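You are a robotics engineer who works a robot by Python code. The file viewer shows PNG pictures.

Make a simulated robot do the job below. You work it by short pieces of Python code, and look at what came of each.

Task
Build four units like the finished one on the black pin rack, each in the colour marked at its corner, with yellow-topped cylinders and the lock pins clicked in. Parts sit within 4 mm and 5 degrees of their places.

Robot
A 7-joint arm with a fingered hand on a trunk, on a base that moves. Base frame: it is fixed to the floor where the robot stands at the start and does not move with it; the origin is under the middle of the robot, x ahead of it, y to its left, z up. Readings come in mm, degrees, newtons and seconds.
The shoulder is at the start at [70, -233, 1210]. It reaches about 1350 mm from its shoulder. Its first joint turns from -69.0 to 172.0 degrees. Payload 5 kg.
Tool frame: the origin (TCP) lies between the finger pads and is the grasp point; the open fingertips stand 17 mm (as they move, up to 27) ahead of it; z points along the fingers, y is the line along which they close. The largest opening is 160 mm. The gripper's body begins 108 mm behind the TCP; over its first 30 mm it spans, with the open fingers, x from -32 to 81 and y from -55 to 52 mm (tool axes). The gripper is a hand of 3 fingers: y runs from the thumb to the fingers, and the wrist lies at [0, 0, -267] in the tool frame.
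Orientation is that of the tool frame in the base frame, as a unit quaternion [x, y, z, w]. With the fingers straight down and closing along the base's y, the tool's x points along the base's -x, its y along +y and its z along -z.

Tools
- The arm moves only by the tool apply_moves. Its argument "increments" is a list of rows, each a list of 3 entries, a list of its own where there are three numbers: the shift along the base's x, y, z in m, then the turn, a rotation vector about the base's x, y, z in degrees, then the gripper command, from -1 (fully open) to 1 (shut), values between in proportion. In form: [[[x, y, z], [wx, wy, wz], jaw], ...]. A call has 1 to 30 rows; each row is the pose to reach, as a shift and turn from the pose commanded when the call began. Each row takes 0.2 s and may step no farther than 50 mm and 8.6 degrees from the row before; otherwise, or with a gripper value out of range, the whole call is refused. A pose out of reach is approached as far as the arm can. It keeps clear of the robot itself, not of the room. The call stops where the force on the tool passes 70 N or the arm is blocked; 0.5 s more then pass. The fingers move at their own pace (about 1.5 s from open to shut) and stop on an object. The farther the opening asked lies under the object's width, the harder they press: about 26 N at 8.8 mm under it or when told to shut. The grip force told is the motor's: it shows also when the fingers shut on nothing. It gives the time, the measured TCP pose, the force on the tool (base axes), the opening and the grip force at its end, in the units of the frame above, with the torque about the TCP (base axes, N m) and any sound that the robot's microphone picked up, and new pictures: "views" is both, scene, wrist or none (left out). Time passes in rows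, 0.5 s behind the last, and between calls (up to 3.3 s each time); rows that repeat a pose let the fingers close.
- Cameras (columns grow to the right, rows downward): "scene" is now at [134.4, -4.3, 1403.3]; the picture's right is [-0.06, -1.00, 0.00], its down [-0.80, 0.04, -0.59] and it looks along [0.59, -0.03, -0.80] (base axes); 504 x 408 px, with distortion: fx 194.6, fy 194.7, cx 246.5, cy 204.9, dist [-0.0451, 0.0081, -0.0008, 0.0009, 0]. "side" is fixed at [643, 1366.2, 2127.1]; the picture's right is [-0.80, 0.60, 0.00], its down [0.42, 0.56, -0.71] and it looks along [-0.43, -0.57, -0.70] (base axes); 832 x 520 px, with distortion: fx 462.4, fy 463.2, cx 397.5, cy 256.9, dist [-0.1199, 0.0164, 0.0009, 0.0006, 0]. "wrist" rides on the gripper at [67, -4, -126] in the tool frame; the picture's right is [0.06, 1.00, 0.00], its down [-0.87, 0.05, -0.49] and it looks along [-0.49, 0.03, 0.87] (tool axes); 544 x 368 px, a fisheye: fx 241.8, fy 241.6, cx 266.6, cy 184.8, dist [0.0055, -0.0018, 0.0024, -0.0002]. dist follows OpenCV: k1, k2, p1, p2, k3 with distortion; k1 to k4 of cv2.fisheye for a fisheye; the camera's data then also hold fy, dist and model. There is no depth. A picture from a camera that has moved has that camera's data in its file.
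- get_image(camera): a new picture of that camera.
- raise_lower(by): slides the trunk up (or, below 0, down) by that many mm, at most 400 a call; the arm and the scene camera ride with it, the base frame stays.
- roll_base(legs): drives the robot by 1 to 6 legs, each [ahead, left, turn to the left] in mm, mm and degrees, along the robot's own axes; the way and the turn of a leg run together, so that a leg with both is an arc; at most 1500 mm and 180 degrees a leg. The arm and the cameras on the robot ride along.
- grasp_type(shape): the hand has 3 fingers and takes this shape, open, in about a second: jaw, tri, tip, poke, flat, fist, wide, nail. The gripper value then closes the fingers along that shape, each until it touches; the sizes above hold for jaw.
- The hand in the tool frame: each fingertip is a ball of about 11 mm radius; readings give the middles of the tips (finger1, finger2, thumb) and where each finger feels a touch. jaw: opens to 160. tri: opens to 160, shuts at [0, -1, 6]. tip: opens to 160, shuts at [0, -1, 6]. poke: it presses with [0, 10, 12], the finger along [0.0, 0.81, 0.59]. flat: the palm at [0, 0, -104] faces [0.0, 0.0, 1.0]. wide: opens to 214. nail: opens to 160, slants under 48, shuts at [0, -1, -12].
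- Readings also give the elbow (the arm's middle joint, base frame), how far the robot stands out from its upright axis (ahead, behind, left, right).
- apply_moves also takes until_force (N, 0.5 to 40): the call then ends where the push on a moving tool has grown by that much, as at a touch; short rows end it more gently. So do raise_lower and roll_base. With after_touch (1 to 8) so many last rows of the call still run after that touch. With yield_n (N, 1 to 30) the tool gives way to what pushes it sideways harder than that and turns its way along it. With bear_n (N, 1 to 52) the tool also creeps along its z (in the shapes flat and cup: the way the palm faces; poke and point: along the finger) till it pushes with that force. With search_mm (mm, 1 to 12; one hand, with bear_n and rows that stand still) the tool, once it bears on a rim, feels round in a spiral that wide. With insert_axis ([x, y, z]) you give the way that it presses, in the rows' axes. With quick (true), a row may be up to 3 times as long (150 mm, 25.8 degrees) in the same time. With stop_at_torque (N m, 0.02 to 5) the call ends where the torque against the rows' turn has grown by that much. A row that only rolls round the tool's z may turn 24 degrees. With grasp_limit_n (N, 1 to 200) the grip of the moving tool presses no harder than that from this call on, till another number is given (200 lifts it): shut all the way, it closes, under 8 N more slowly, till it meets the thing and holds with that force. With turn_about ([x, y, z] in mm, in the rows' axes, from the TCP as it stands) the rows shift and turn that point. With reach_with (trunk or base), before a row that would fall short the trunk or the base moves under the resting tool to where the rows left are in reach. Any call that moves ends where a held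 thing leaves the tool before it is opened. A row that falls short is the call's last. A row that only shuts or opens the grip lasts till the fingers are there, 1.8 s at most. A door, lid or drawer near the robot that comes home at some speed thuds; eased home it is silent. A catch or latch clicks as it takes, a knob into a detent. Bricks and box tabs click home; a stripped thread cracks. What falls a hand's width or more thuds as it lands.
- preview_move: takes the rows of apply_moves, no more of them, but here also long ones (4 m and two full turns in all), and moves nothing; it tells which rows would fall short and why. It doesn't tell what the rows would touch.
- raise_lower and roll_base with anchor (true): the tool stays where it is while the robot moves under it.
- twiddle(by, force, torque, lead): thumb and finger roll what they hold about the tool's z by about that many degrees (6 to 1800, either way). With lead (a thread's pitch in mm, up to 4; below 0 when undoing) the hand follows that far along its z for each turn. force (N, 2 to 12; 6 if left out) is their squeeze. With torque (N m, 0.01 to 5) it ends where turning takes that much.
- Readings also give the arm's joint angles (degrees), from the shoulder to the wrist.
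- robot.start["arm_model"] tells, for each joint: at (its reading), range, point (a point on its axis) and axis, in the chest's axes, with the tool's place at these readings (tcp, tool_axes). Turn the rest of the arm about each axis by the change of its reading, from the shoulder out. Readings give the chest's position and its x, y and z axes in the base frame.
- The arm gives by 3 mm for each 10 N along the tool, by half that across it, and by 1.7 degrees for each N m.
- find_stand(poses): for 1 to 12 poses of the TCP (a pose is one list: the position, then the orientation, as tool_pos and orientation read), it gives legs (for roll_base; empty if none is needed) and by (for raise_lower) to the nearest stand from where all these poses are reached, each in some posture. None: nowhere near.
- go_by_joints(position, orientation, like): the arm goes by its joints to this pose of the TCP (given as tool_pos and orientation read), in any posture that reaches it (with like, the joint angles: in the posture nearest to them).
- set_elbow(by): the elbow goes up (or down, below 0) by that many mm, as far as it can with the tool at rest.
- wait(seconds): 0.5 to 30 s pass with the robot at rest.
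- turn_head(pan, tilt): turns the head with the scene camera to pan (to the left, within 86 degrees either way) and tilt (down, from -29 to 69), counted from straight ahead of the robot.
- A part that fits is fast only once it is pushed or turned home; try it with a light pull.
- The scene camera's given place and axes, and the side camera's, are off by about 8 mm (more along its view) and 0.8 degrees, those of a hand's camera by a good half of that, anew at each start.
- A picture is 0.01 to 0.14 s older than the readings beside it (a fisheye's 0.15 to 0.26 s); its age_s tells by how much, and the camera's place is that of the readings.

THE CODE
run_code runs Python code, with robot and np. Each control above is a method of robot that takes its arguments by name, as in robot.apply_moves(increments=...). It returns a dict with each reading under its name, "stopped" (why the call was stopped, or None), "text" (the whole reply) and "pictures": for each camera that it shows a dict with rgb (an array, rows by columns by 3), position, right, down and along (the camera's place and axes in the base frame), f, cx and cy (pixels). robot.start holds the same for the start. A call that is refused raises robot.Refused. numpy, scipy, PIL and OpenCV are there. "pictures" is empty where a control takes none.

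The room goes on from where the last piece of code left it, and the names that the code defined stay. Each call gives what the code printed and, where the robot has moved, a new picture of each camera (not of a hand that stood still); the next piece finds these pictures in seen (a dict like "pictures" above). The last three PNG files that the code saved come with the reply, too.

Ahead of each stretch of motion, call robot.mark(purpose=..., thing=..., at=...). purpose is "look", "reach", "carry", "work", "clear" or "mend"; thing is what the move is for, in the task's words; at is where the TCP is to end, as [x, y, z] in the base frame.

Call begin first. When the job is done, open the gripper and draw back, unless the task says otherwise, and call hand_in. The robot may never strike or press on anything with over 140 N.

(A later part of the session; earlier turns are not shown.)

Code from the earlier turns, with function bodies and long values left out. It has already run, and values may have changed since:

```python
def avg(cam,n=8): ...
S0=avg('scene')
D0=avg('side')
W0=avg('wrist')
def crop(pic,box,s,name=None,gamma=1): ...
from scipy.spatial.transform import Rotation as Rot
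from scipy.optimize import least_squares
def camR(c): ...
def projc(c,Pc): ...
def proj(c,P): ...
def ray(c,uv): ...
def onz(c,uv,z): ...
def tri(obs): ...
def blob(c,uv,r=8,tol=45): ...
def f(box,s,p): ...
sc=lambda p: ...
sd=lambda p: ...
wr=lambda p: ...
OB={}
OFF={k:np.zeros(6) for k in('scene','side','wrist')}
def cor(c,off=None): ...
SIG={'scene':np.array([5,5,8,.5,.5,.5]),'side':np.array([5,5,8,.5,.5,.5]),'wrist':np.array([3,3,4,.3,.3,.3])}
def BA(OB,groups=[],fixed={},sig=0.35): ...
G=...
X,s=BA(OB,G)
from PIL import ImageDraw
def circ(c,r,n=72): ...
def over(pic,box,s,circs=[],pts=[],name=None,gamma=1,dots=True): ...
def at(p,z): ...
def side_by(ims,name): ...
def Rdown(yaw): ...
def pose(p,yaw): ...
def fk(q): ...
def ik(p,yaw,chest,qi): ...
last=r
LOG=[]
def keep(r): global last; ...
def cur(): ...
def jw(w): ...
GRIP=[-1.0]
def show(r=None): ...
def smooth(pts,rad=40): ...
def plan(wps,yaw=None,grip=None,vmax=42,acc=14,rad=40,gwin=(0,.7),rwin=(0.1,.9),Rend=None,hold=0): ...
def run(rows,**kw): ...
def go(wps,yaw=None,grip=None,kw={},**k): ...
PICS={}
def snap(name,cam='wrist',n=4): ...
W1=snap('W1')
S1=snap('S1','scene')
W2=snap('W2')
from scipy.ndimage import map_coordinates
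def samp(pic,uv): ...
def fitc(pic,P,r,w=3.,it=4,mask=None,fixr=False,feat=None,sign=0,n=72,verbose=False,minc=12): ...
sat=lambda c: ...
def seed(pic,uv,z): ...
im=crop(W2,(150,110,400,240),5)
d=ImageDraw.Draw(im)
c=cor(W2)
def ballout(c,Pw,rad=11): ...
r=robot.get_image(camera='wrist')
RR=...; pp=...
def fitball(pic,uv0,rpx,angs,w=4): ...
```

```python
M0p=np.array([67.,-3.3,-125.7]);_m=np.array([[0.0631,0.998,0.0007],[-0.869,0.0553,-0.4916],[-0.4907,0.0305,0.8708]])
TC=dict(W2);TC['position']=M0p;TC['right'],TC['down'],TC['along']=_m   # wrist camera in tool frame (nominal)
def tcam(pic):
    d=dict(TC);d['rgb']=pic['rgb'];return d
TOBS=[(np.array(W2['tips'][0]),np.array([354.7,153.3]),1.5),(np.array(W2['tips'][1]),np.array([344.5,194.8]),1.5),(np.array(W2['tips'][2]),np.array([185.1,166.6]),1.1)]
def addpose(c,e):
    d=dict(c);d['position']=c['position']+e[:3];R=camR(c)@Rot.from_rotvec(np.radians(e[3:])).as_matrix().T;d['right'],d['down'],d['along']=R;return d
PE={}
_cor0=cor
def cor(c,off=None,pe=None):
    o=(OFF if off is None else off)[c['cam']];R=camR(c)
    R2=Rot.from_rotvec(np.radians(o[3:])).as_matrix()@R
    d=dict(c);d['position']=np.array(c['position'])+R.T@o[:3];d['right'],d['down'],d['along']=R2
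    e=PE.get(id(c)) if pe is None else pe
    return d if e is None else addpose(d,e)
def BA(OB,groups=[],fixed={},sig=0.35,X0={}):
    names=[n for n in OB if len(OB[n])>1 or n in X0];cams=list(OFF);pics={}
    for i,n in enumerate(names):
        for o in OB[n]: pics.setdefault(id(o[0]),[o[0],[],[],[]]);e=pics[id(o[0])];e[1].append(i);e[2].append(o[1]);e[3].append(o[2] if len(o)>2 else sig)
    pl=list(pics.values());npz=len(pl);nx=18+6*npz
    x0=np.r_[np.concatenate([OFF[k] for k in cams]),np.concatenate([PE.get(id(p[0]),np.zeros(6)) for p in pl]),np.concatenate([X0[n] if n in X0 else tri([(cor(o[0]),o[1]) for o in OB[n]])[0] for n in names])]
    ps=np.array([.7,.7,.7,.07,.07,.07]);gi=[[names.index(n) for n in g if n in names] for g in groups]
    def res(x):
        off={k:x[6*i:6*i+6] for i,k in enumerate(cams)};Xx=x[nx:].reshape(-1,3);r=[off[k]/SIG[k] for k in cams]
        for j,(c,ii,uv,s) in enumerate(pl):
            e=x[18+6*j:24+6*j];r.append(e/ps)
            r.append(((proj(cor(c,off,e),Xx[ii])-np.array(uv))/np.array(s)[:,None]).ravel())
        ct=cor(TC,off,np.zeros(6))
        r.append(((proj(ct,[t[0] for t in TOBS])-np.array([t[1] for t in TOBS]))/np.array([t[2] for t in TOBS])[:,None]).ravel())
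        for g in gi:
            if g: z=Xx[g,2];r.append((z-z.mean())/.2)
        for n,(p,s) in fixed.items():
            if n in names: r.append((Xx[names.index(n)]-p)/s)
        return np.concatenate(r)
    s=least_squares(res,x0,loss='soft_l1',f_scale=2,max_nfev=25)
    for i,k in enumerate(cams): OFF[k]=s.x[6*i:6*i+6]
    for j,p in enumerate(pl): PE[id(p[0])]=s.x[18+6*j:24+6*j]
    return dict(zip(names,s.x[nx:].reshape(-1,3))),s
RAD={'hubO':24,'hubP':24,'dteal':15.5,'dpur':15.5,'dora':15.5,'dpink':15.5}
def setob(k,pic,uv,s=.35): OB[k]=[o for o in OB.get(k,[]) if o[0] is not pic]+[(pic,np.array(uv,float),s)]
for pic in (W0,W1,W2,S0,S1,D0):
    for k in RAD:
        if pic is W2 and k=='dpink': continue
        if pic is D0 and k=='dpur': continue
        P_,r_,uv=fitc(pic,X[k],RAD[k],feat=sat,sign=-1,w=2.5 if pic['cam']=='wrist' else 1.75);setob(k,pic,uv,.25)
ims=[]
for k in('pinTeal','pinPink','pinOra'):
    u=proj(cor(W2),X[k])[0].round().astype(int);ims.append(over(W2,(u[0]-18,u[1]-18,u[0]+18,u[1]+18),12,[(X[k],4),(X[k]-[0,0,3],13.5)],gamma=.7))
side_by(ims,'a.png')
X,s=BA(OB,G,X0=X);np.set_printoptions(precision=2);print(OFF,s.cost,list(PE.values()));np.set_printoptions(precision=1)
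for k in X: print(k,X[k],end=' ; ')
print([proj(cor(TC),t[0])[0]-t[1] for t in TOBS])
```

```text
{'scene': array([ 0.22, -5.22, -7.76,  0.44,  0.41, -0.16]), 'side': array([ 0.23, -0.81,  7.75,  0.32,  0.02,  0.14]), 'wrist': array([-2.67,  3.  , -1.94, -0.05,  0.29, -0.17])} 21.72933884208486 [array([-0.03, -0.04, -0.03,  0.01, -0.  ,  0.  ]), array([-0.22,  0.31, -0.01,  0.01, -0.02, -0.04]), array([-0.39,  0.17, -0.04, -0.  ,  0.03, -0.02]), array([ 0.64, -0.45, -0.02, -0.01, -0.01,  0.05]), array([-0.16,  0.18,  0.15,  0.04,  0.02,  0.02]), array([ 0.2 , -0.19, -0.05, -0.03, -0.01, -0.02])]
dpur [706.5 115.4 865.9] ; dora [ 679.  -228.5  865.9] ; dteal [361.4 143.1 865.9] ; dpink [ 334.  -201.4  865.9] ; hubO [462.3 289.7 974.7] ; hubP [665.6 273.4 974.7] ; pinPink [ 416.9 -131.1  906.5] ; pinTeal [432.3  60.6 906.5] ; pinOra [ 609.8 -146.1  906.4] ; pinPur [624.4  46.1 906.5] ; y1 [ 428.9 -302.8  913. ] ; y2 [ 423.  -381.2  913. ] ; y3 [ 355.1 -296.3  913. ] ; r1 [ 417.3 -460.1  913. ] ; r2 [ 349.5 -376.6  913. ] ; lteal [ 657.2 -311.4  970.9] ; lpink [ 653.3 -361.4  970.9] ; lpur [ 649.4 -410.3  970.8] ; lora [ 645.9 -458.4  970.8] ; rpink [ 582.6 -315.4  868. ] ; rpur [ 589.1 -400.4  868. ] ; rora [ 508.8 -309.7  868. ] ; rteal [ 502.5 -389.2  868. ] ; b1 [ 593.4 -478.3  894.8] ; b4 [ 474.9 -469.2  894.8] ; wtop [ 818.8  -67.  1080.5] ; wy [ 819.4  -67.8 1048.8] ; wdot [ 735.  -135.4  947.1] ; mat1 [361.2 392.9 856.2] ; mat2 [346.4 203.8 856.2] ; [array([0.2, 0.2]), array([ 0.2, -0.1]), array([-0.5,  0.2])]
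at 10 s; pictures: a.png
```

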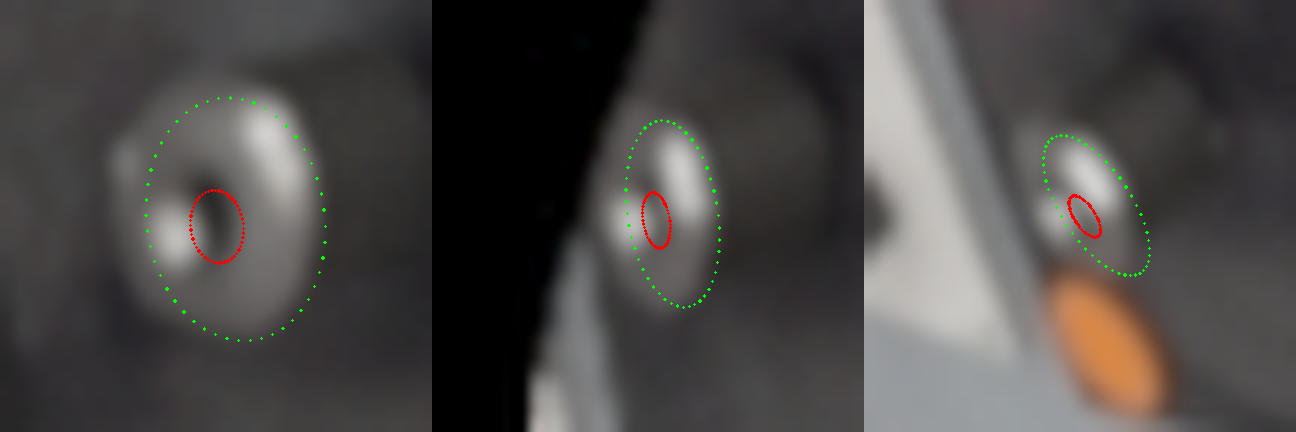

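```python
def toolof(pic):
    c=cor(pic);t=cor(TC);R=camR(c).T@camR(t);return c['position']-R@t['position'],Rot.from_matrix(R)
def rv0(R): return np.round((R*Rdown(0).inv()).as_rotvec(degrees=True),2).tolist()
for p in(W0,W1,W2): t=toolof(p);print(t[0],rv0(t[1]))
EST=[None]
def cur():
    if EST[0] is not None: return EST[0]
    return np.array(last['tool_pos'],float),Rot.from_quat(last['orientation'])
def keep(r):
    global last
    last=r;EST[0]=None;LOG.append({k:v for k,v in r.items() if k!='pictures'});return r
def snap(name,cam='wrist',n=4):
    p=avg(cam,n);p['cam']=cam;p['tool']=(np.array(last['tool_pos'],float),Rot.from_quat(last['orientation']));p['tips']=last['fingertips'];PICS[name]=p
    if cam=='wrist':
        EST[0]=toolof(p);print(name,'tool by camera',EST[0][0],rv0(EST[0][1]))
    return p
EST[0]=toolof(W2)
hx,hy=X['hubO'][:2]
robot.mark(purpose="reach",thing="orange disc",at=[hx,hy,971])
p0,R0=cur();rv=(Rdown(0)*R0.inv()).as_rotvec(degrees=True).tolist()
rows=[[((np.array([hx,hy,z])-p0)/1000).tolist(),rv,jw(74)] for z in (1010,990,980,976,973,970,968,966,964,962,960,958)]
r=run(rows,until_force=3)
W3=snap('W3');crop(W3,(130,60,420,280),4,'a.png')
```

```text
[ 323.8  355.8 1192.4] [-0.02, 0.11, -0.05]
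[ 320.8  357.7 1191.7] [0.01, 0.17, 0.27]
[ 458.5  292.1 1031.4] [0.01, 0.19, 0.22]
stop: stopped in row 10: the force on the tool changed by as much as was asked; the commanded pose now lies on the row's line, as far along as the tool got | pos [462.5, 288.3, 966.1] rot [0.11, -0.23, -0.11] F [0.6, -0.6, 0.2] T [0.04, -0.02, -0.02] gap 73.6 gf 0.1 
   tips [[15.4, 46.9, 5.7], [-15.2, 46.4, 6.8], [0.3, -48.5, 5.3]] q [112.3, -9.4, -114.7, 89.1, -61.8, 22.0, 99.8]
   > touch: [[16.6, 48.3, 19.4], -, -]
   > joints allow a turn about the tool's z of: [80.0, -140.0]
   > stopped in row 10: the force on the tool changed by as much as was asked; the commanded pose now lies on the row's line, as far along as the tool got
W3 tool by camera [463.  288.3 967.8] [0.14, -0.28, -0.22]
at 13 s; pictures: scene, wrist, side, a.png
```

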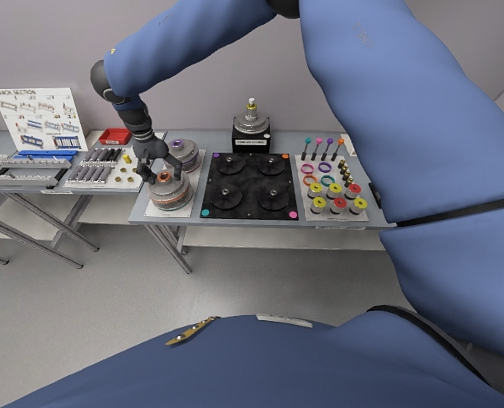

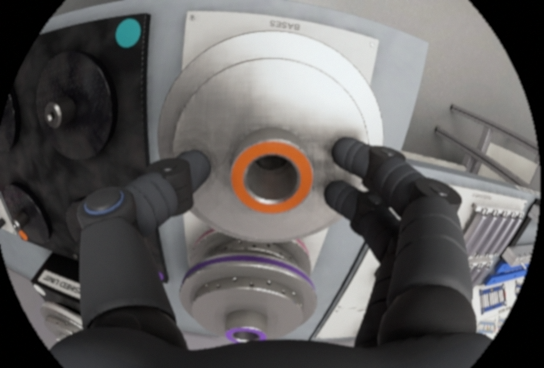

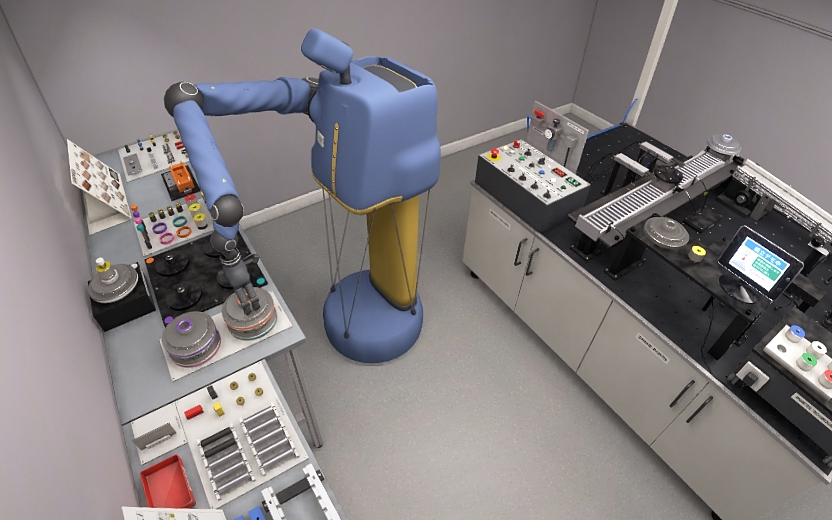

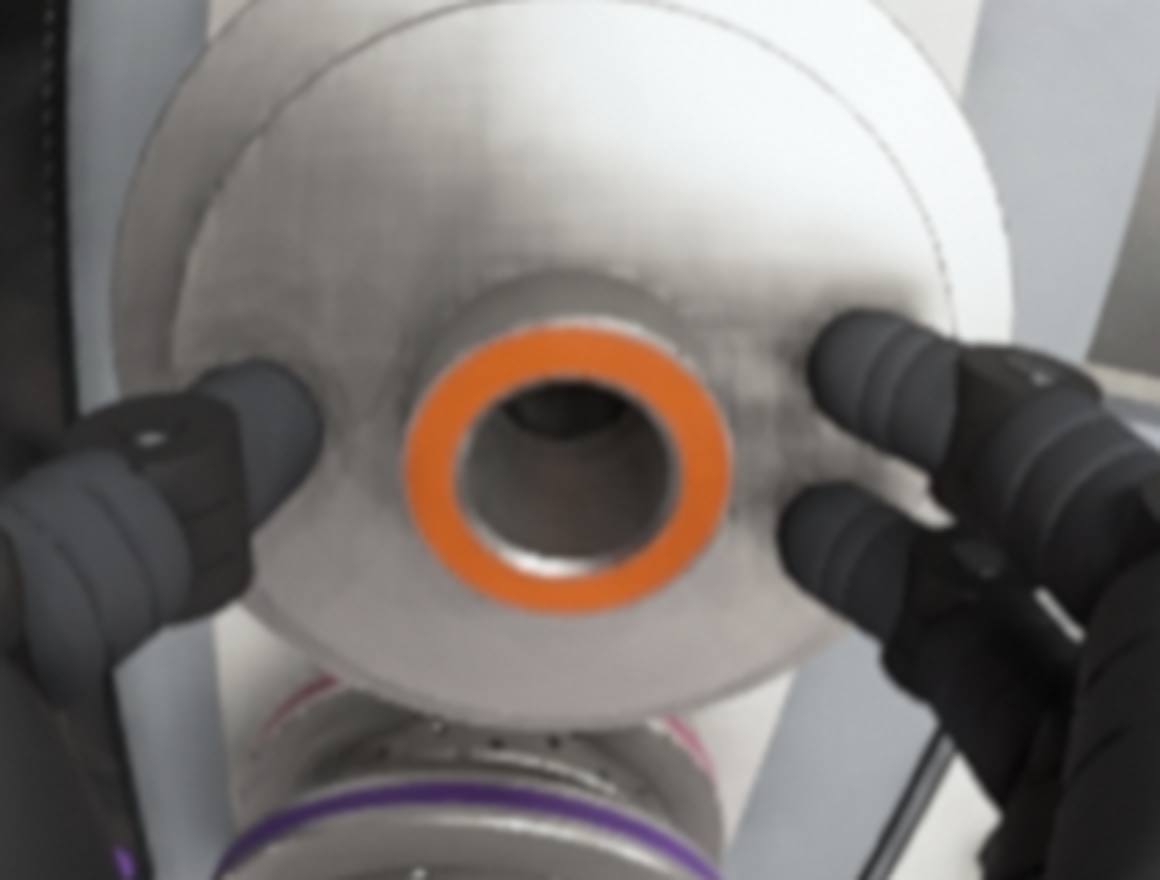

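```python
for k in('hubO','dteal','dora'):
    P_,r_,uv=fitc(W3,X[k],RAD[k],feat=sat,sign=-1,w=3,verbose=True);setob(k,W3,uv,.25)
print('hub in tool',cur()[1].inv().apply(X['hubO']-cur()[0]))
robot.mark(purpose="reach",thing="orange disc",at=[462,289,969])
r=run([[[0,0,.002],[0,0,0],jw(60)],[[0,0,.002],[0,0,0],1]])
W4=snap('W4')
```

```text
fit [463.  288.6 974.7] 23.23 n 72 med 0.03
fit [362.6 142.  865.9] 15.28 n 72 med 0.03
fit [ 681.8 -230.5  865.9] 15.84 n 72 med 0.54
hub in tool [ 0.7  1.4 -6.8]
stop: None | pos [462.7, 290.1, 968.2] rot [0.11, -0.23, -0.11] F [0.2, 0.0, -0.2] T [0.05, -0.02, 0.01] gap 42.1 gf 25.9 
   tips [[15.3, 27.6, 5.2], [-15.5, 29.4, 5.7], [0.7, -35.4, 4.9]] q [112.4, -9.6, -114.7, 88.8, -62.0, 22.1, 99.7]
   > touch: [[11.2, 20.4, 6.0], [-13.4, 20.4, 6.0], [0.8, -23.8, 4.4]]
   > joints allow a turn about the tool's z of: [80.0, -140.0]
W4 tool by camera [464.  291.9 968.8] [0.07, -0.34, -0.28]
at 15 s; pictures: scene, wrist, side
```

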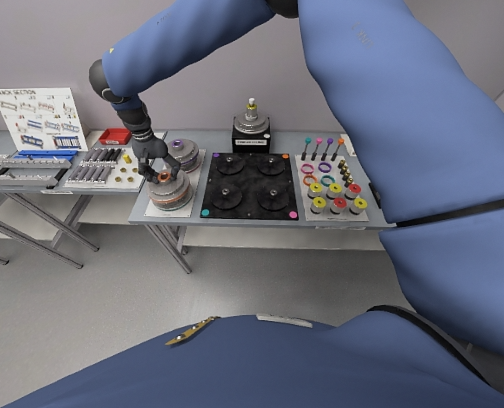

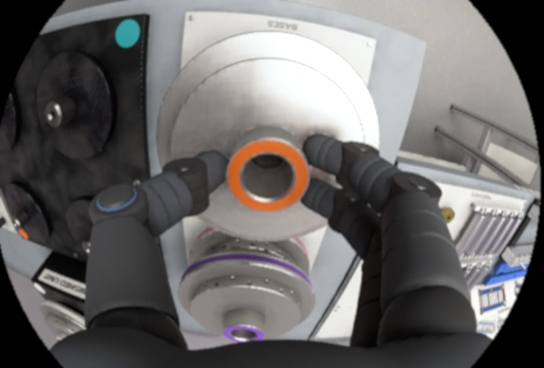

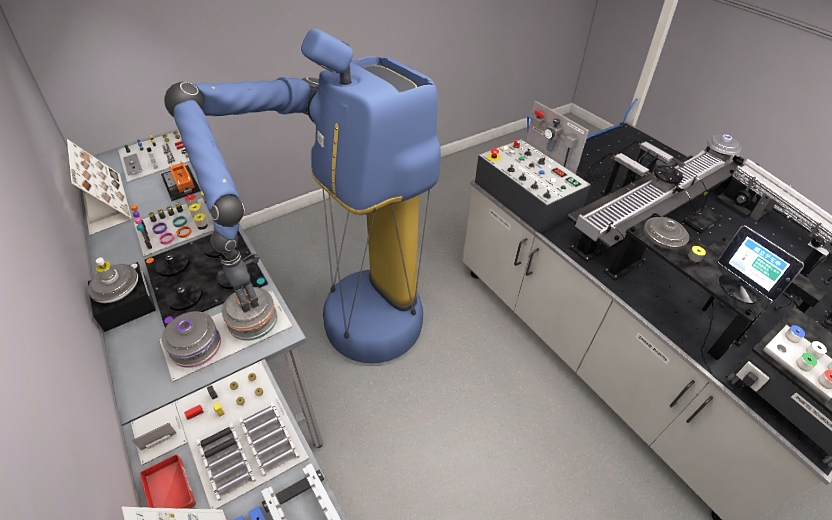

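```python
for k in('dteal','dora'):
    P_,r_,uv=fitc(W4,X[k],RAD[k],feat=sat,sign=-1,w=3,verbose=True);setob(k,W4,uv,.25)
X,s=BA(OB,G,X0=X);np.set_printoptions(precision=2);print(OFF,s.cost);np.set_printoptions(precision=1)
for k in X: print(k,X[k],end=' ; ')
ims=[]
for pic,k in((W3,'pinTeal'),(W4,'pinOra'),(W2,'pinPink')):
    u=proj(cor(pic),X[k])[0].round().astype(int);ims.append(over(pic,(u[0]-20,u[1]-22,u[0]+24,u[1]+22),12,[(X[k],4),(X[k]-[0,0,3],13.5)],gamma=.6))
side_by(ims,'a.png')
over(W3,(0,30,150,260),5,[(X[k]-[0,0,31],66) for k in('pinTeal','pinOra','pinPur')],gamma=.5,name='b.png')
```

```text
fit [363.7 144.4 865.9] 15.18 n 72 med 0.03
fit [ 680.  -224.9  865.9] 15.88 n 72 med 0.54
{'scene': array([ 0.99, -5.07, -7.78,  0.4 ,  0.4 , -0.15]), 'side': array([ 1.24, -0.81,  3.72,  0.35,  0.04,  0.15]), 'wrist': array([-2.73,  2.92, -1.89, -0.02,  0.28, -0.18])} 26.034336563289152
dpur [708.6 114.8 864.6] ; dora [ 681.2 -230.1  864.6] ; dteal [362.4 142.6 864.6] ; dpink [ 335.  -202.8  864.6] ; hubO [463.3 289.5 973.7] ; hubP [667.4 273.3 973.7] ; pinPink [ 418.  -132.3  905.3] ; pinTeal [433.4  59.9 905.3] ; pinOra [ 611.6 -147.4  905.2] ; pinPur [626.2  45.3 905.3] ; y1 [ 430.2 -304.7  911.7] ; y2 [ 424.3 -383.3  911.7] ; y3 [ 356.2 -298.1  911.7] ; r1 [ 418.6 -462.4  911.7] ; r2 [ 350.5 -378.6  911.7] ; lteal [ 659.1 -313.2  969.9] ; lpink [ 655.2 -363.4  969.9] ; lpur [ 651.3 -412.4  969.8] ; lora [ 647.8 -460.7  969.8] ; rpink [ 584.4 -317.3  866.7] ; rpur [ 590.9 -402.5  866.7] ; rora [ 510.3 -311.6  866.7] ; rteal [ 504.1 -391.3  866.7] ; b1 [ 595.2 -480.8  893.4] ; b4 [ 476.3 -471.5  893.4] ; wtop [ 821.1  -68.  1080. ] ; wy [ 821.7  -68.8 1048.2] ; wdot [ 737.2 -136.6  946.2] ; mat1 [362.1 393.1 854.7] ; mat2 [347.3 203.4 854.8] ;
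at 15 s; pictures: a.png, b.png
```

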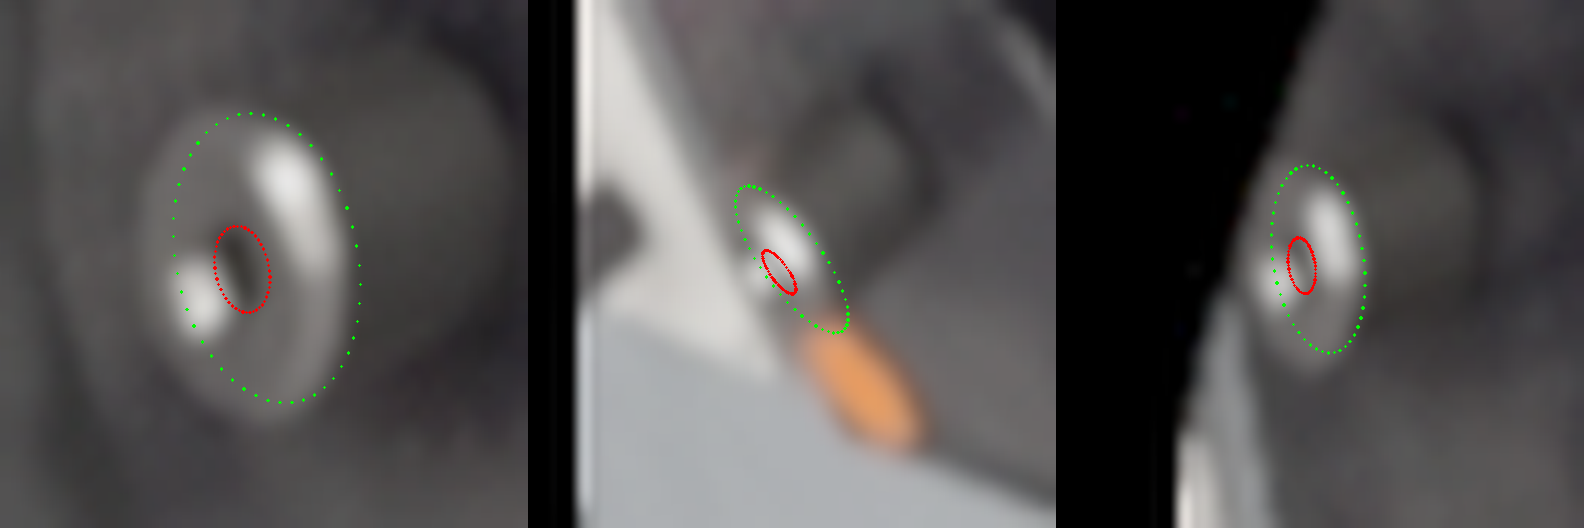

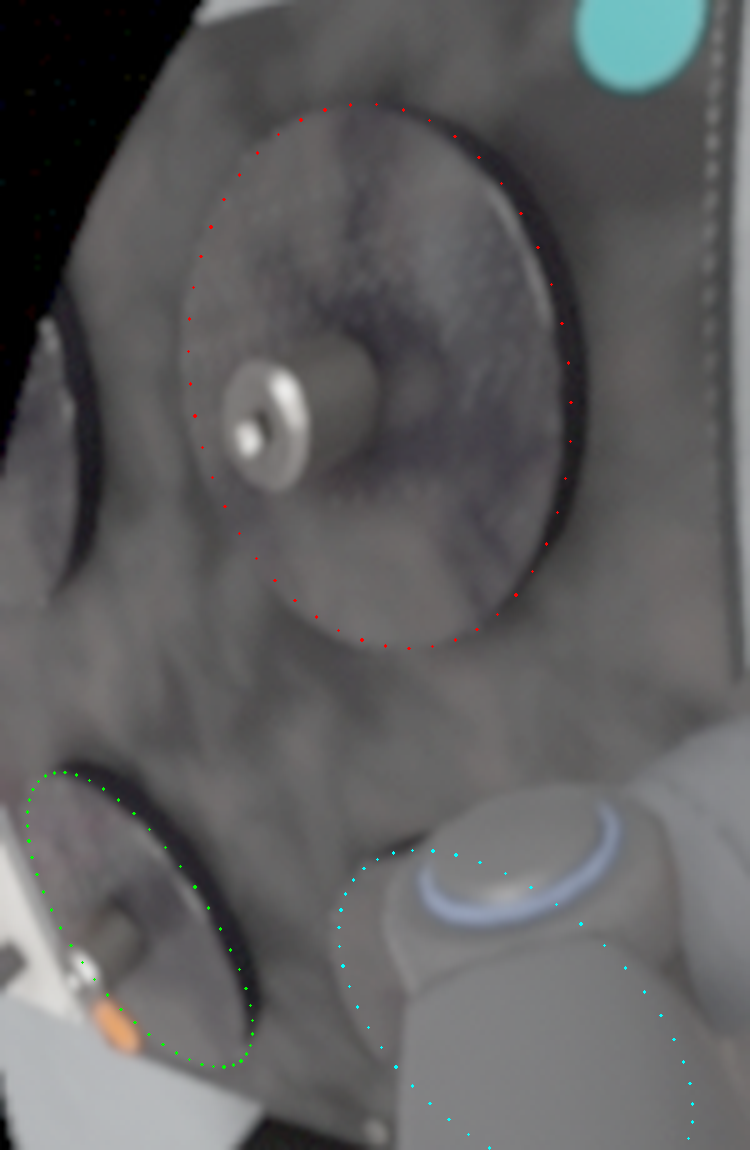

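```python
def rack():
    D=np.array([X[k][:2] for k in('dpur','dora','dteal','dpink')]);c=D.mean(0)
    e1=(D[0]+D[1]-D[2]-D[3]);e2=(D[0]+D[2]-D[1]-D[3]);e1=e1+np.array([e2[1],-e2[0]]);e1/=np.linalg.norm(e1);e2=np.array([-e1[1],e1[0]]);a=96.7
    return {'purple':c+a*(e1+e2),'orange':c+a*(e1-e2),'teal':c+a*(-e1+e2),'pink':c+a*(-e1-e2)}
PIN=rack();print(PIN)
EST[0]=toolof(W4);p0=cur()[0];print(p0)
t=PIN['orange']+[0,1.5]
robot.mark(purpose="carry",thing="orange disc",at=[t[0],t[1],930])
go([(p0[0],p0[1],1030),(490,120,1025),(t[0],t[1],1010),(t[0],t[1],975)],yaw=0,vmax=38,acc=9,rad=35,hold=2)
W5=snap('W5');crop(W5,(0,0,544,368),2.5,'a.png')
```

```text
{'purple': array([625.8,  44.9]), 'orange': array([ 610.5, -147.9]), 'teal': array([433. ,  60.2]), 'pink': array([ 417.7, -132.6])}
[463.1 291.3 969.2]
stop: stopped in row 5: the held thing left the tool; the commanded pose is now the measured one | pos [462.7, 287.3, 1015.6] rot [0.0, -0.46, -0.23] F [0.2, 0.1, -0.2] T [-0.05, 0.0, 0.02] gap 10.8 gf 26.2 
   tips [[15.5, 4.5, 2.1], [-14.7, 5.2, 1.7], [-0.2, -6.1, -2.0]] q [115.2, -8.3, -112.3, 89.7, -64.0, 24.2, 99.4]
   > joints allow a turn about the tool's z of: [80.0, -150.0]
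   > stopped in row 5: the held thing left the tool; the commanded pose is now the measured one
W5 tool by camera [ 461.8  287.2 1015.7] [0.18, -0.56, -0.21]
at 17 s; pictures: scene, wrist, side, a.png
```

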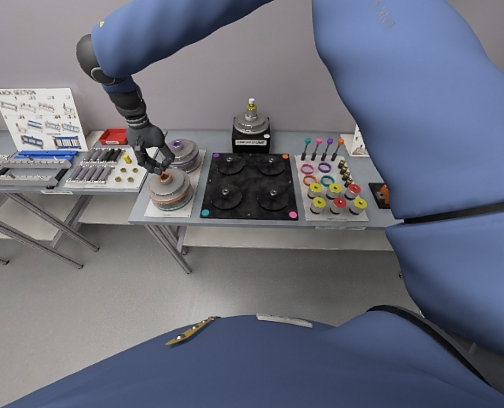

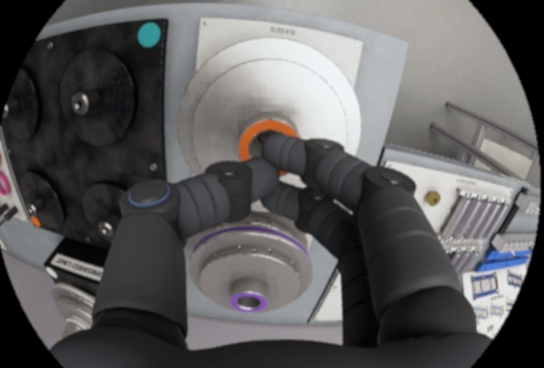

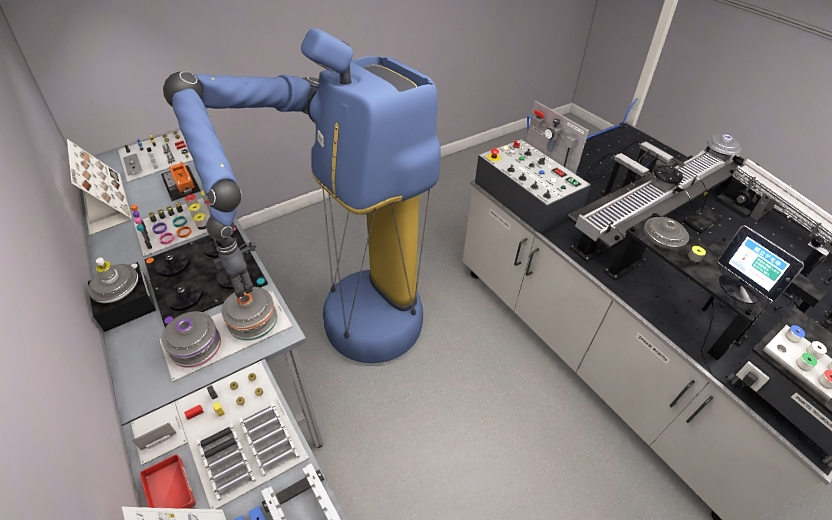

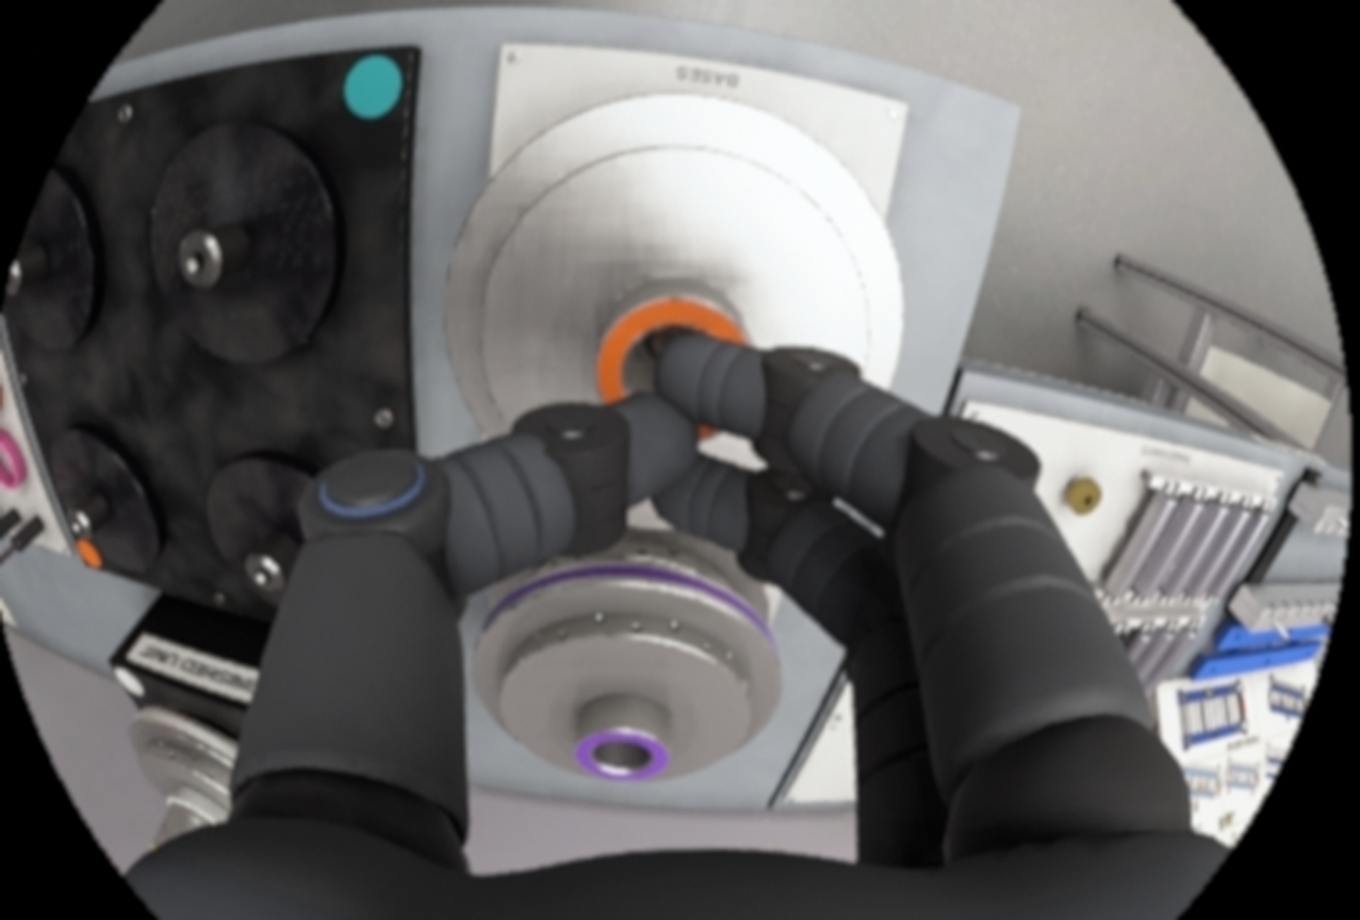

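```python
for k in('hubP','dteal','dora'):
    P_,r_,uv=fitc(W5,X[k],RAD[k],feat=sat,sign=-1,w=3,verbose=True)
fitc(W5,X['hubO'],23.5,feat=sat,sign=-1,w=5,verbose=True,mask=lambda a:(a>130)&(a<280))
for pic in(W2,W3,W4,W5):
    fitc(pic,at(X['hubO'],931),86,w=4,verbose=True,mask=lambda a:(a>110)&(a<250))
    fitc(pic,at(X['hubO'],951),68,w=4,verbose=True,mask=lambda a:(a>110)&(a<250),feat=lambda c:c.mean(1),minc=4)
D1=snap('D1','side');side_by([crop(D0,(215,275,285,345),10),crop(D1,(215,275,285,345),10)],'a.png')
crop(W4,(130,60,420,280),4,'b.png')
print(LOG[-1]['text'])
```

```text
fit [668.  272.4 973.7] 23.73 n 72 med 0.37
fit [361.6 141.4 864.6] 15.4 n 72 med 0.05
fit [ 680.5 -231.2  864.6] 16.12 n 72 med 0.22
fit [462.7 287.  973.7] 23.35 n 29 med 0.03
fit [464.9 290.  931. ] 86.99 n 28 med 0.19
fit [463.1 290.6 951. ] 67.36 n 28 med 0.28
fit [466.4 289.4 931. ] 88.66 n 28 med 0.14
fit [462.8 289.8 951. ] 66.84 n 28 med 0.32
fit [466.5 289.1 931. ] 88.48 n 28 med 0.13
fit [462.5 289.5 951. ] 66.33 n 28 med 0.22
fit [464.5 287.6 931. ] 87.37 n 27 med 0.1
fit [462.7 287.  951. ] 66.6 n 28 med 0.25
clock: 16.6
tool_pos: [462.7, 287.3, 1015.6]
orientation: [0.002, 1.0, 0.0, 0.004]
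force: [0.2, 0.1, -0.2]
torque: [-0.05, 0.0, 0.02]
finger_gap: 10.8
grasp_force: 26.2
shape: jaw
fingertips: [[15.5, 4.5, 2.1], [-14.7, 5.2, 1.7], [-0.2, -6.1, -2.0]]
joint angles: [115.2, -8.3, -112.3, 89.7, -64.0, 24.2, 99.4]
elbow: [365.4, -115.4, 1522.8]
joints allow a turn about the tool's z of: [80.0, -150.0]
trunk travel left (down, up): [-692.0, 248.0]
robot x, y, heading: [-213.6, 1.8, 0.3]
stands out: [728.0, 280.0, 348.0, 311.0]
chest position: [-204.5, 0.8, 1301.3]
chest axes: [[1.0, 0.005, -0.0053], [-0.005, 1.0, -0.0007], [0.0053, 0.0007, 1.0]]
head pan, tilt: [-3.2, 53.4]
stopped in row 5: the held thing left the tool; the commanded pose is now the measured one
at 17 s; pictures: a.png, b.png
```

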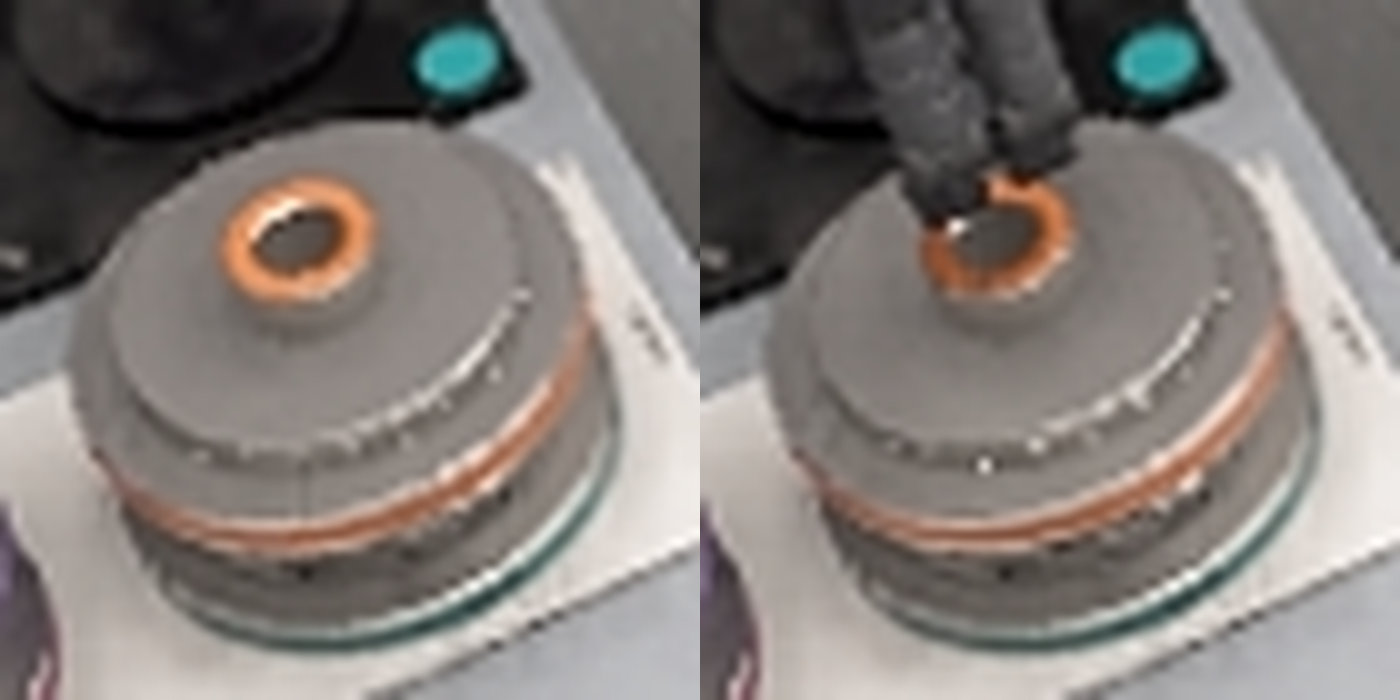

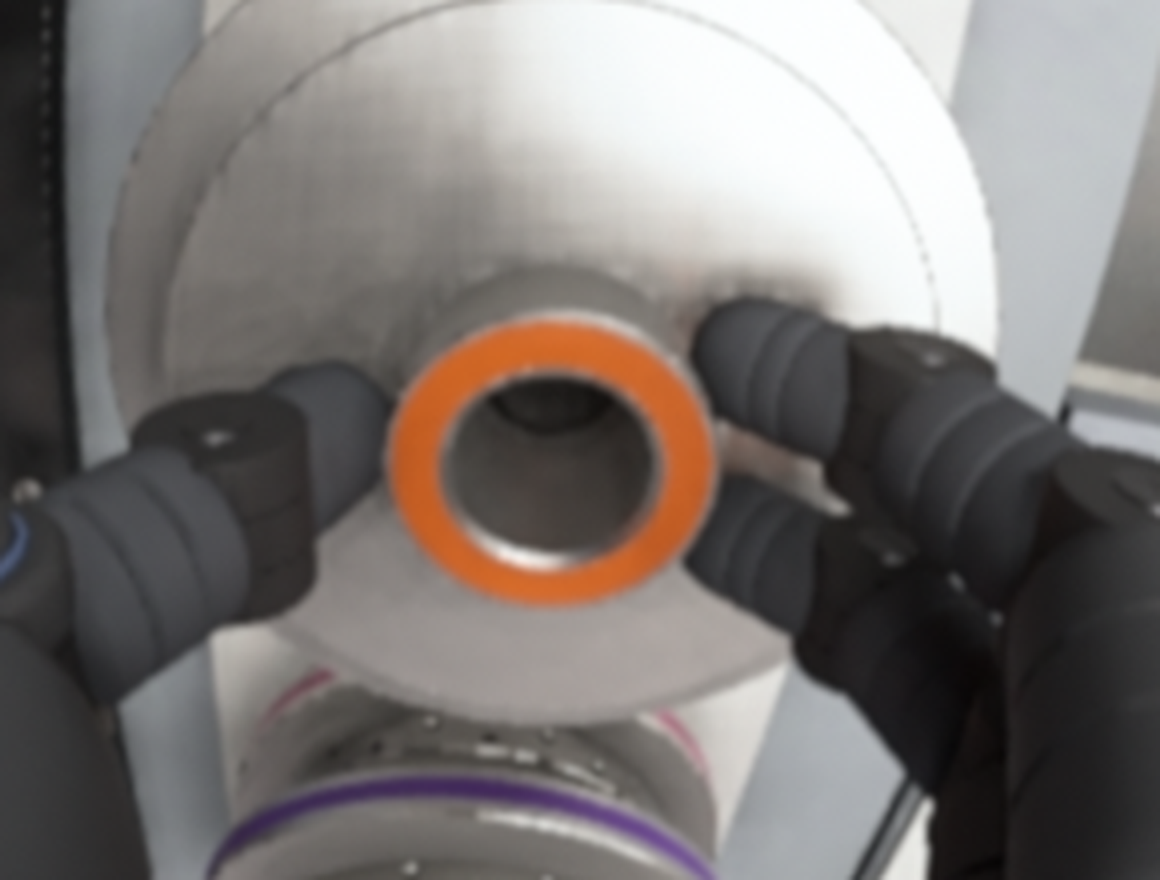

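```python
EST[0]=toolof(W5);h=fitc(W5,X['hubO'],23.5,feat=sat,sign=-1,w=5,mask=lambda a:(a>130)&(a<280))[0]
robot.mark(purpose="mend",thing="orange disc",at=[h[0],h[1]+1.5,968])
p0,R0=cur();rv=(Rdown(0)*R0.inv()).as_rotvec(degrees=True).tolist()
def rowsto(pts,grips,Rt=None):
    p0,R0=cur();rv=((Rt if Rt is not None else Rdown(0))*R0.inv()).as_rotvec(degrees=True).tolist()
    if np.isscalar(grips): grips=[grips]*len(pts)
    return [[((np.array(p,float)-p0)/1000).tolist(),rv,float(g)] for p,g in zip(pts,grips)]
zs=[1013,1008,1000,988,977,971,968,968,968]
r=run(rowsto([(h[0],h[1]+1.5,z) for z in zs],[jw(40),jw(66),jw(70),jw(70),jw(70),jw(70),jw(66),1,1]))
W6=snap('W6')
r=run([[[0,0,z/1000],[0,0,0],1] for z in(1,2,3,4,5,6,7,8,8,8,8)])
W7=snap('W7');side_by([crop(W6,(170,90,380,260),3.5),crop(W7,(170,90,380,260),3.5)],'a.png')
```

```text
stop: None | pos [463.7, 288.1, 966.2] rot [0.23, 0.0, -0.23] F [0.7, -1.2, 0.4] T [-0.05, 0.03, -0.02] gap 40.7 gf 26.1 
   tips [[15.2, 29.7, 6.1], [-14.8, 28.5, 6.2], [0.4, -33.0, 4.8]] q [111.5, -9.0, -113.8, 88.8, -62.9, 21.4, 99.1]
   > mean force: [0.27, -0.01, 0.38]
   > touch: [[12.4, 21.9, 5.9], [-11.8, 21.5, 6.0], [-0.1, -25.2, 4.8]]
   > joints allow a turn about the tool's z of: [80.0, -150.0]
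W6 tool by camera [463.  288.3 966.4] [0.29, 0.03, -0.16]
stop: None | pos [462.9, 288.2, 969.9] rot [0.23, 0.0, -0.23] F [-1.0, -0.2, -17.7] T [0.03, -0.03, 0.01] gap 40.1 gf 26.4 
   tips [[14.8, 29.3, 6.9], [-14.8, 28.5, 6.2], [0.4, -33.0, 4.8]] q [112.4, -9.1, -114.1, 89.2, -62.3, 22.1, 99.6]
   > mean force: [0.38, -0.05, -16.9]
   > touch: [[12.0, 21.7, 6.4], [-12.6, 21.8, 5.4], [-0.3, -23.7, 5.0]]
   > joints allow a turn about the tool's z of: [80.0, -150.0]
W7 tool by camera [463.5 287.7 969.1] [0.21, 0.01, -0.24]
at 23 s; pictures: scene, wrist, side, a.png
```

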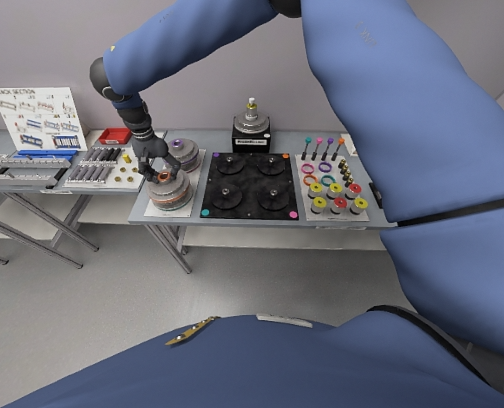

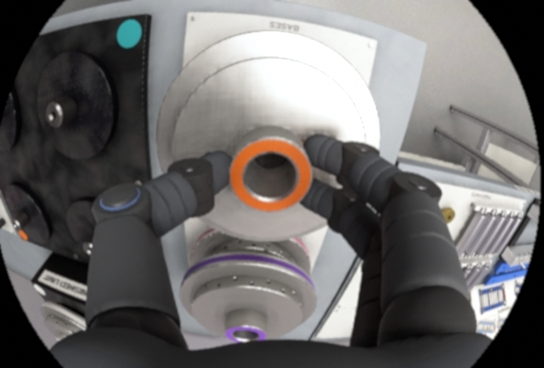

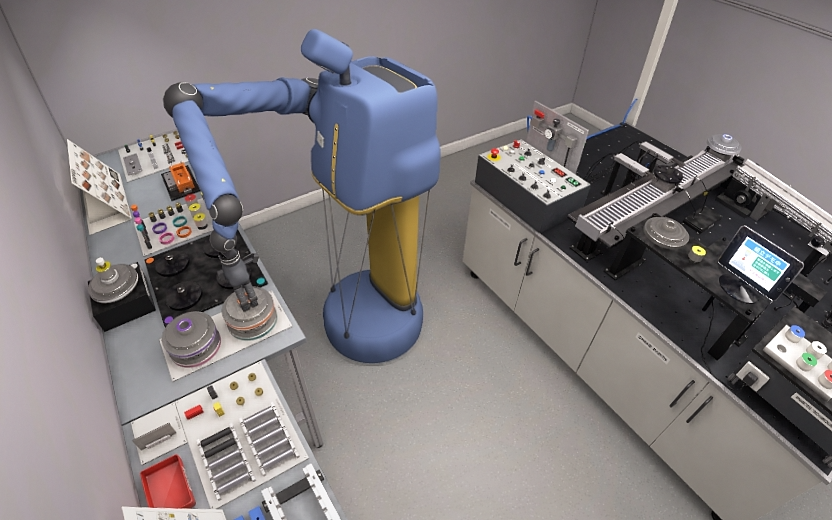

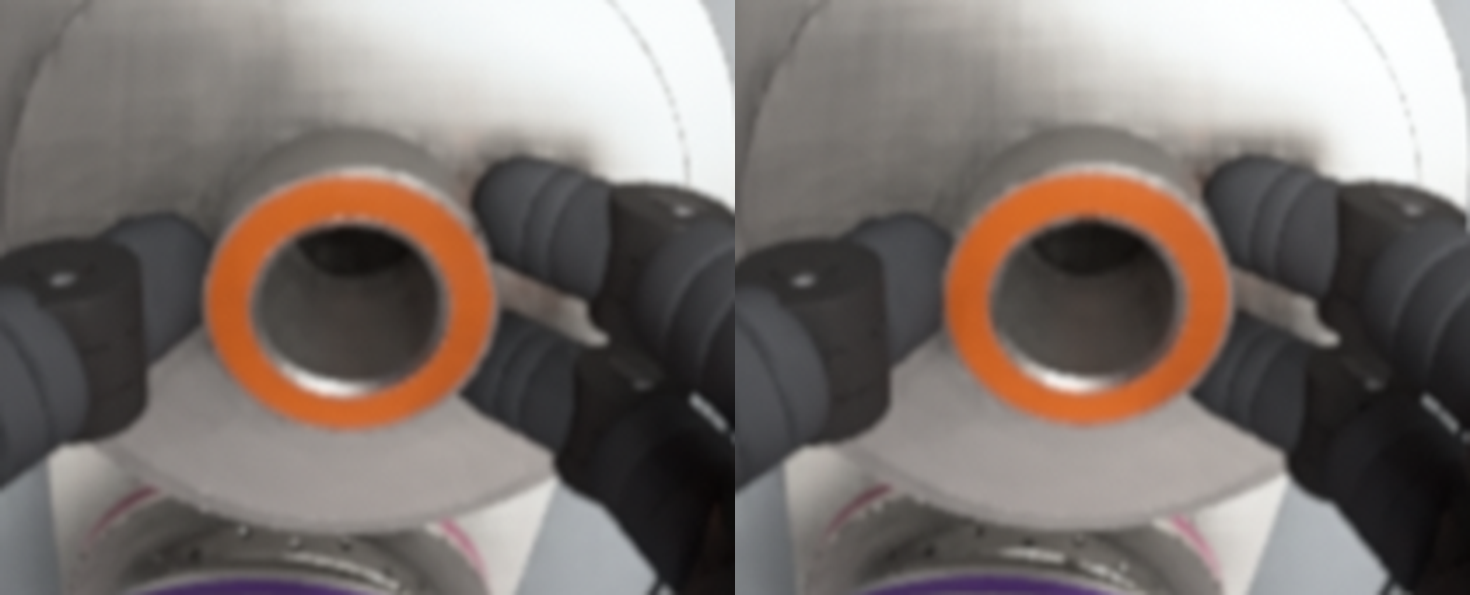

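```python
def held(pic,P0,r,**kw):
    """circle of known radius r, square to the tool's z: its centre in the tool frame"""
    t=dict(TC);t['rgb']=pic['rgb'];c=cor(t)
    P,rr,uv=fitc(t,P0,r,**kw)
    return c['position']+(P-c['position'])*r/rr
for p in(W3,W4,W6,W7): print(held(p,[0,0,-6],23.4,feat=sat,sign=-1,w=5))
r=keep(robot.wait(seconds=1.5));show(r)
W8=snap('W8');print(held(W8,[0,0,-6],23.4,feat=sat,sign=-1,w=5))
```

```text
[-0.6  0.3 -5.7]
[-0.6 -2.1 -3.9]
[ 0.  -0.9 -5.8]
[ 0.1 -0.4 -4.3]
stop: None | pos [462.9, 288.2, 969.8] rot [0.23, 0.0, -0.23] F [0.0, -0.1, -18.8] T [0.02, -0.01, -0.01] gap 40.1 gf 26.0 
   tips [[14.8, 29.3, 6.9], [-14.8, 28.5, 6.2], [0.4, -33.0, 4.8]] q [112.4, -9.1, -114.1, 89.2, -62.3, 22.1, 99.6]
   > mean force: [0.0, 0.02, -17.78]
   > touch: [[12.3, 22.1, 6.2], [-12.0, 21.9, 6.0], [0.1, -24.0, 5.3]]
W8 tool by camera [463.5 287.7 968.9] [0.21, 0.0, -0.24]
[ 0.1 -0.4 -4.1]
at 24 s; pictures: scene, wrist, side
```

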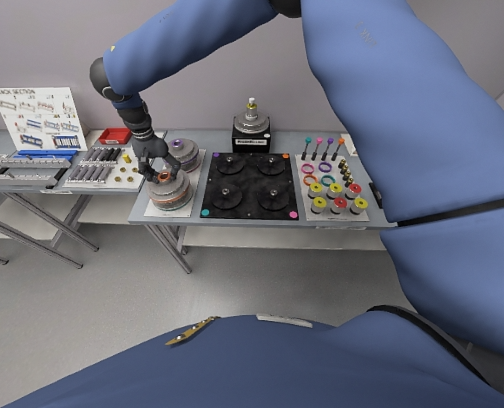

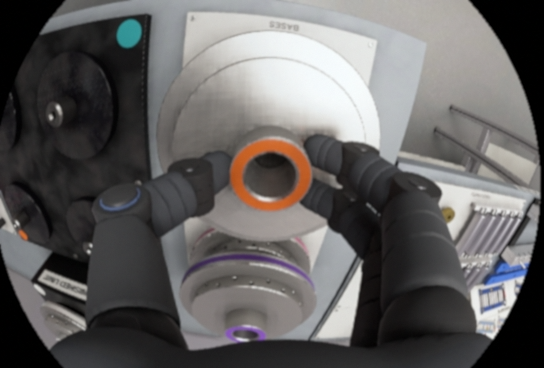

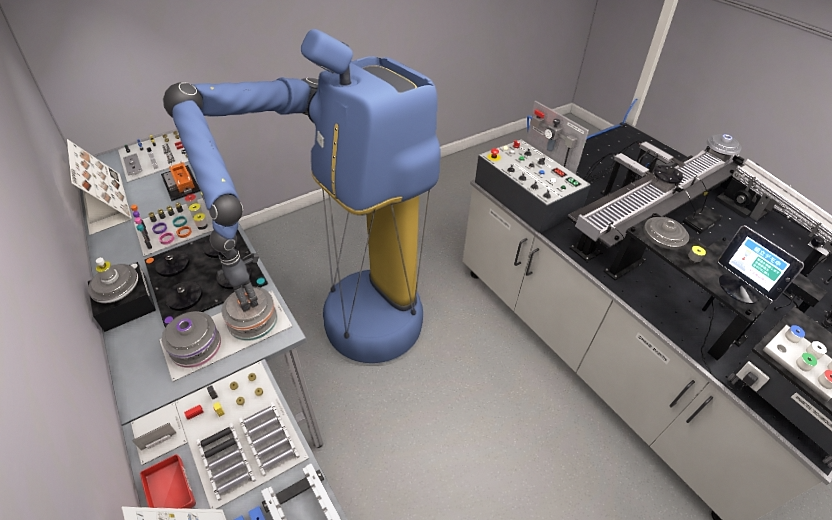

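```python
r=run([[[0,0,z/1000],[0,0,0],1] for z in(.5,1,2,3,3.5,4,4,4,4,4)])
W9=snap('W9');print(held(W9,[0,0,-6],23.4,feat=sat,sign=-1,w=5))
side_by([crop(W8,(170,90,380,260),3.5),crop(W9,(170,90,380,260),3.5)],'a.png')
```

```text
stop: None | pos [463.0, 287.4, 973.4] rot [0.23, 0.0, -0.23] F [-1.2, -0.1, -17.6] T [0.02, 0.0, -0.01] gap 40.1 gf 25.8 
   tips [[14.8, 29.3, 6.9], [-14.8, 28.5, 6.2], [0.4, -33.0, 4.8]] q [112.6, -9.0, -113.9, 89.2, -62.5, 22.3, 99.6]
   > mean force: [-0.19, 0.16, -17.76]
   > touch: [[11.7, 21.7, 5.7], [-12.1, 22.1, 6.5], [-0.7, -23.7, 5.0]]
   > joints allow a turn about the tool's z of: [80.0, -150.0]
W9 tool by camera [462.9 288.8 974. ] [0.21, 0.01, -0.17]
[ 0.1 -0.4 -3.8]
at 27 s; pictures: scene, wrist, side, a.png
```

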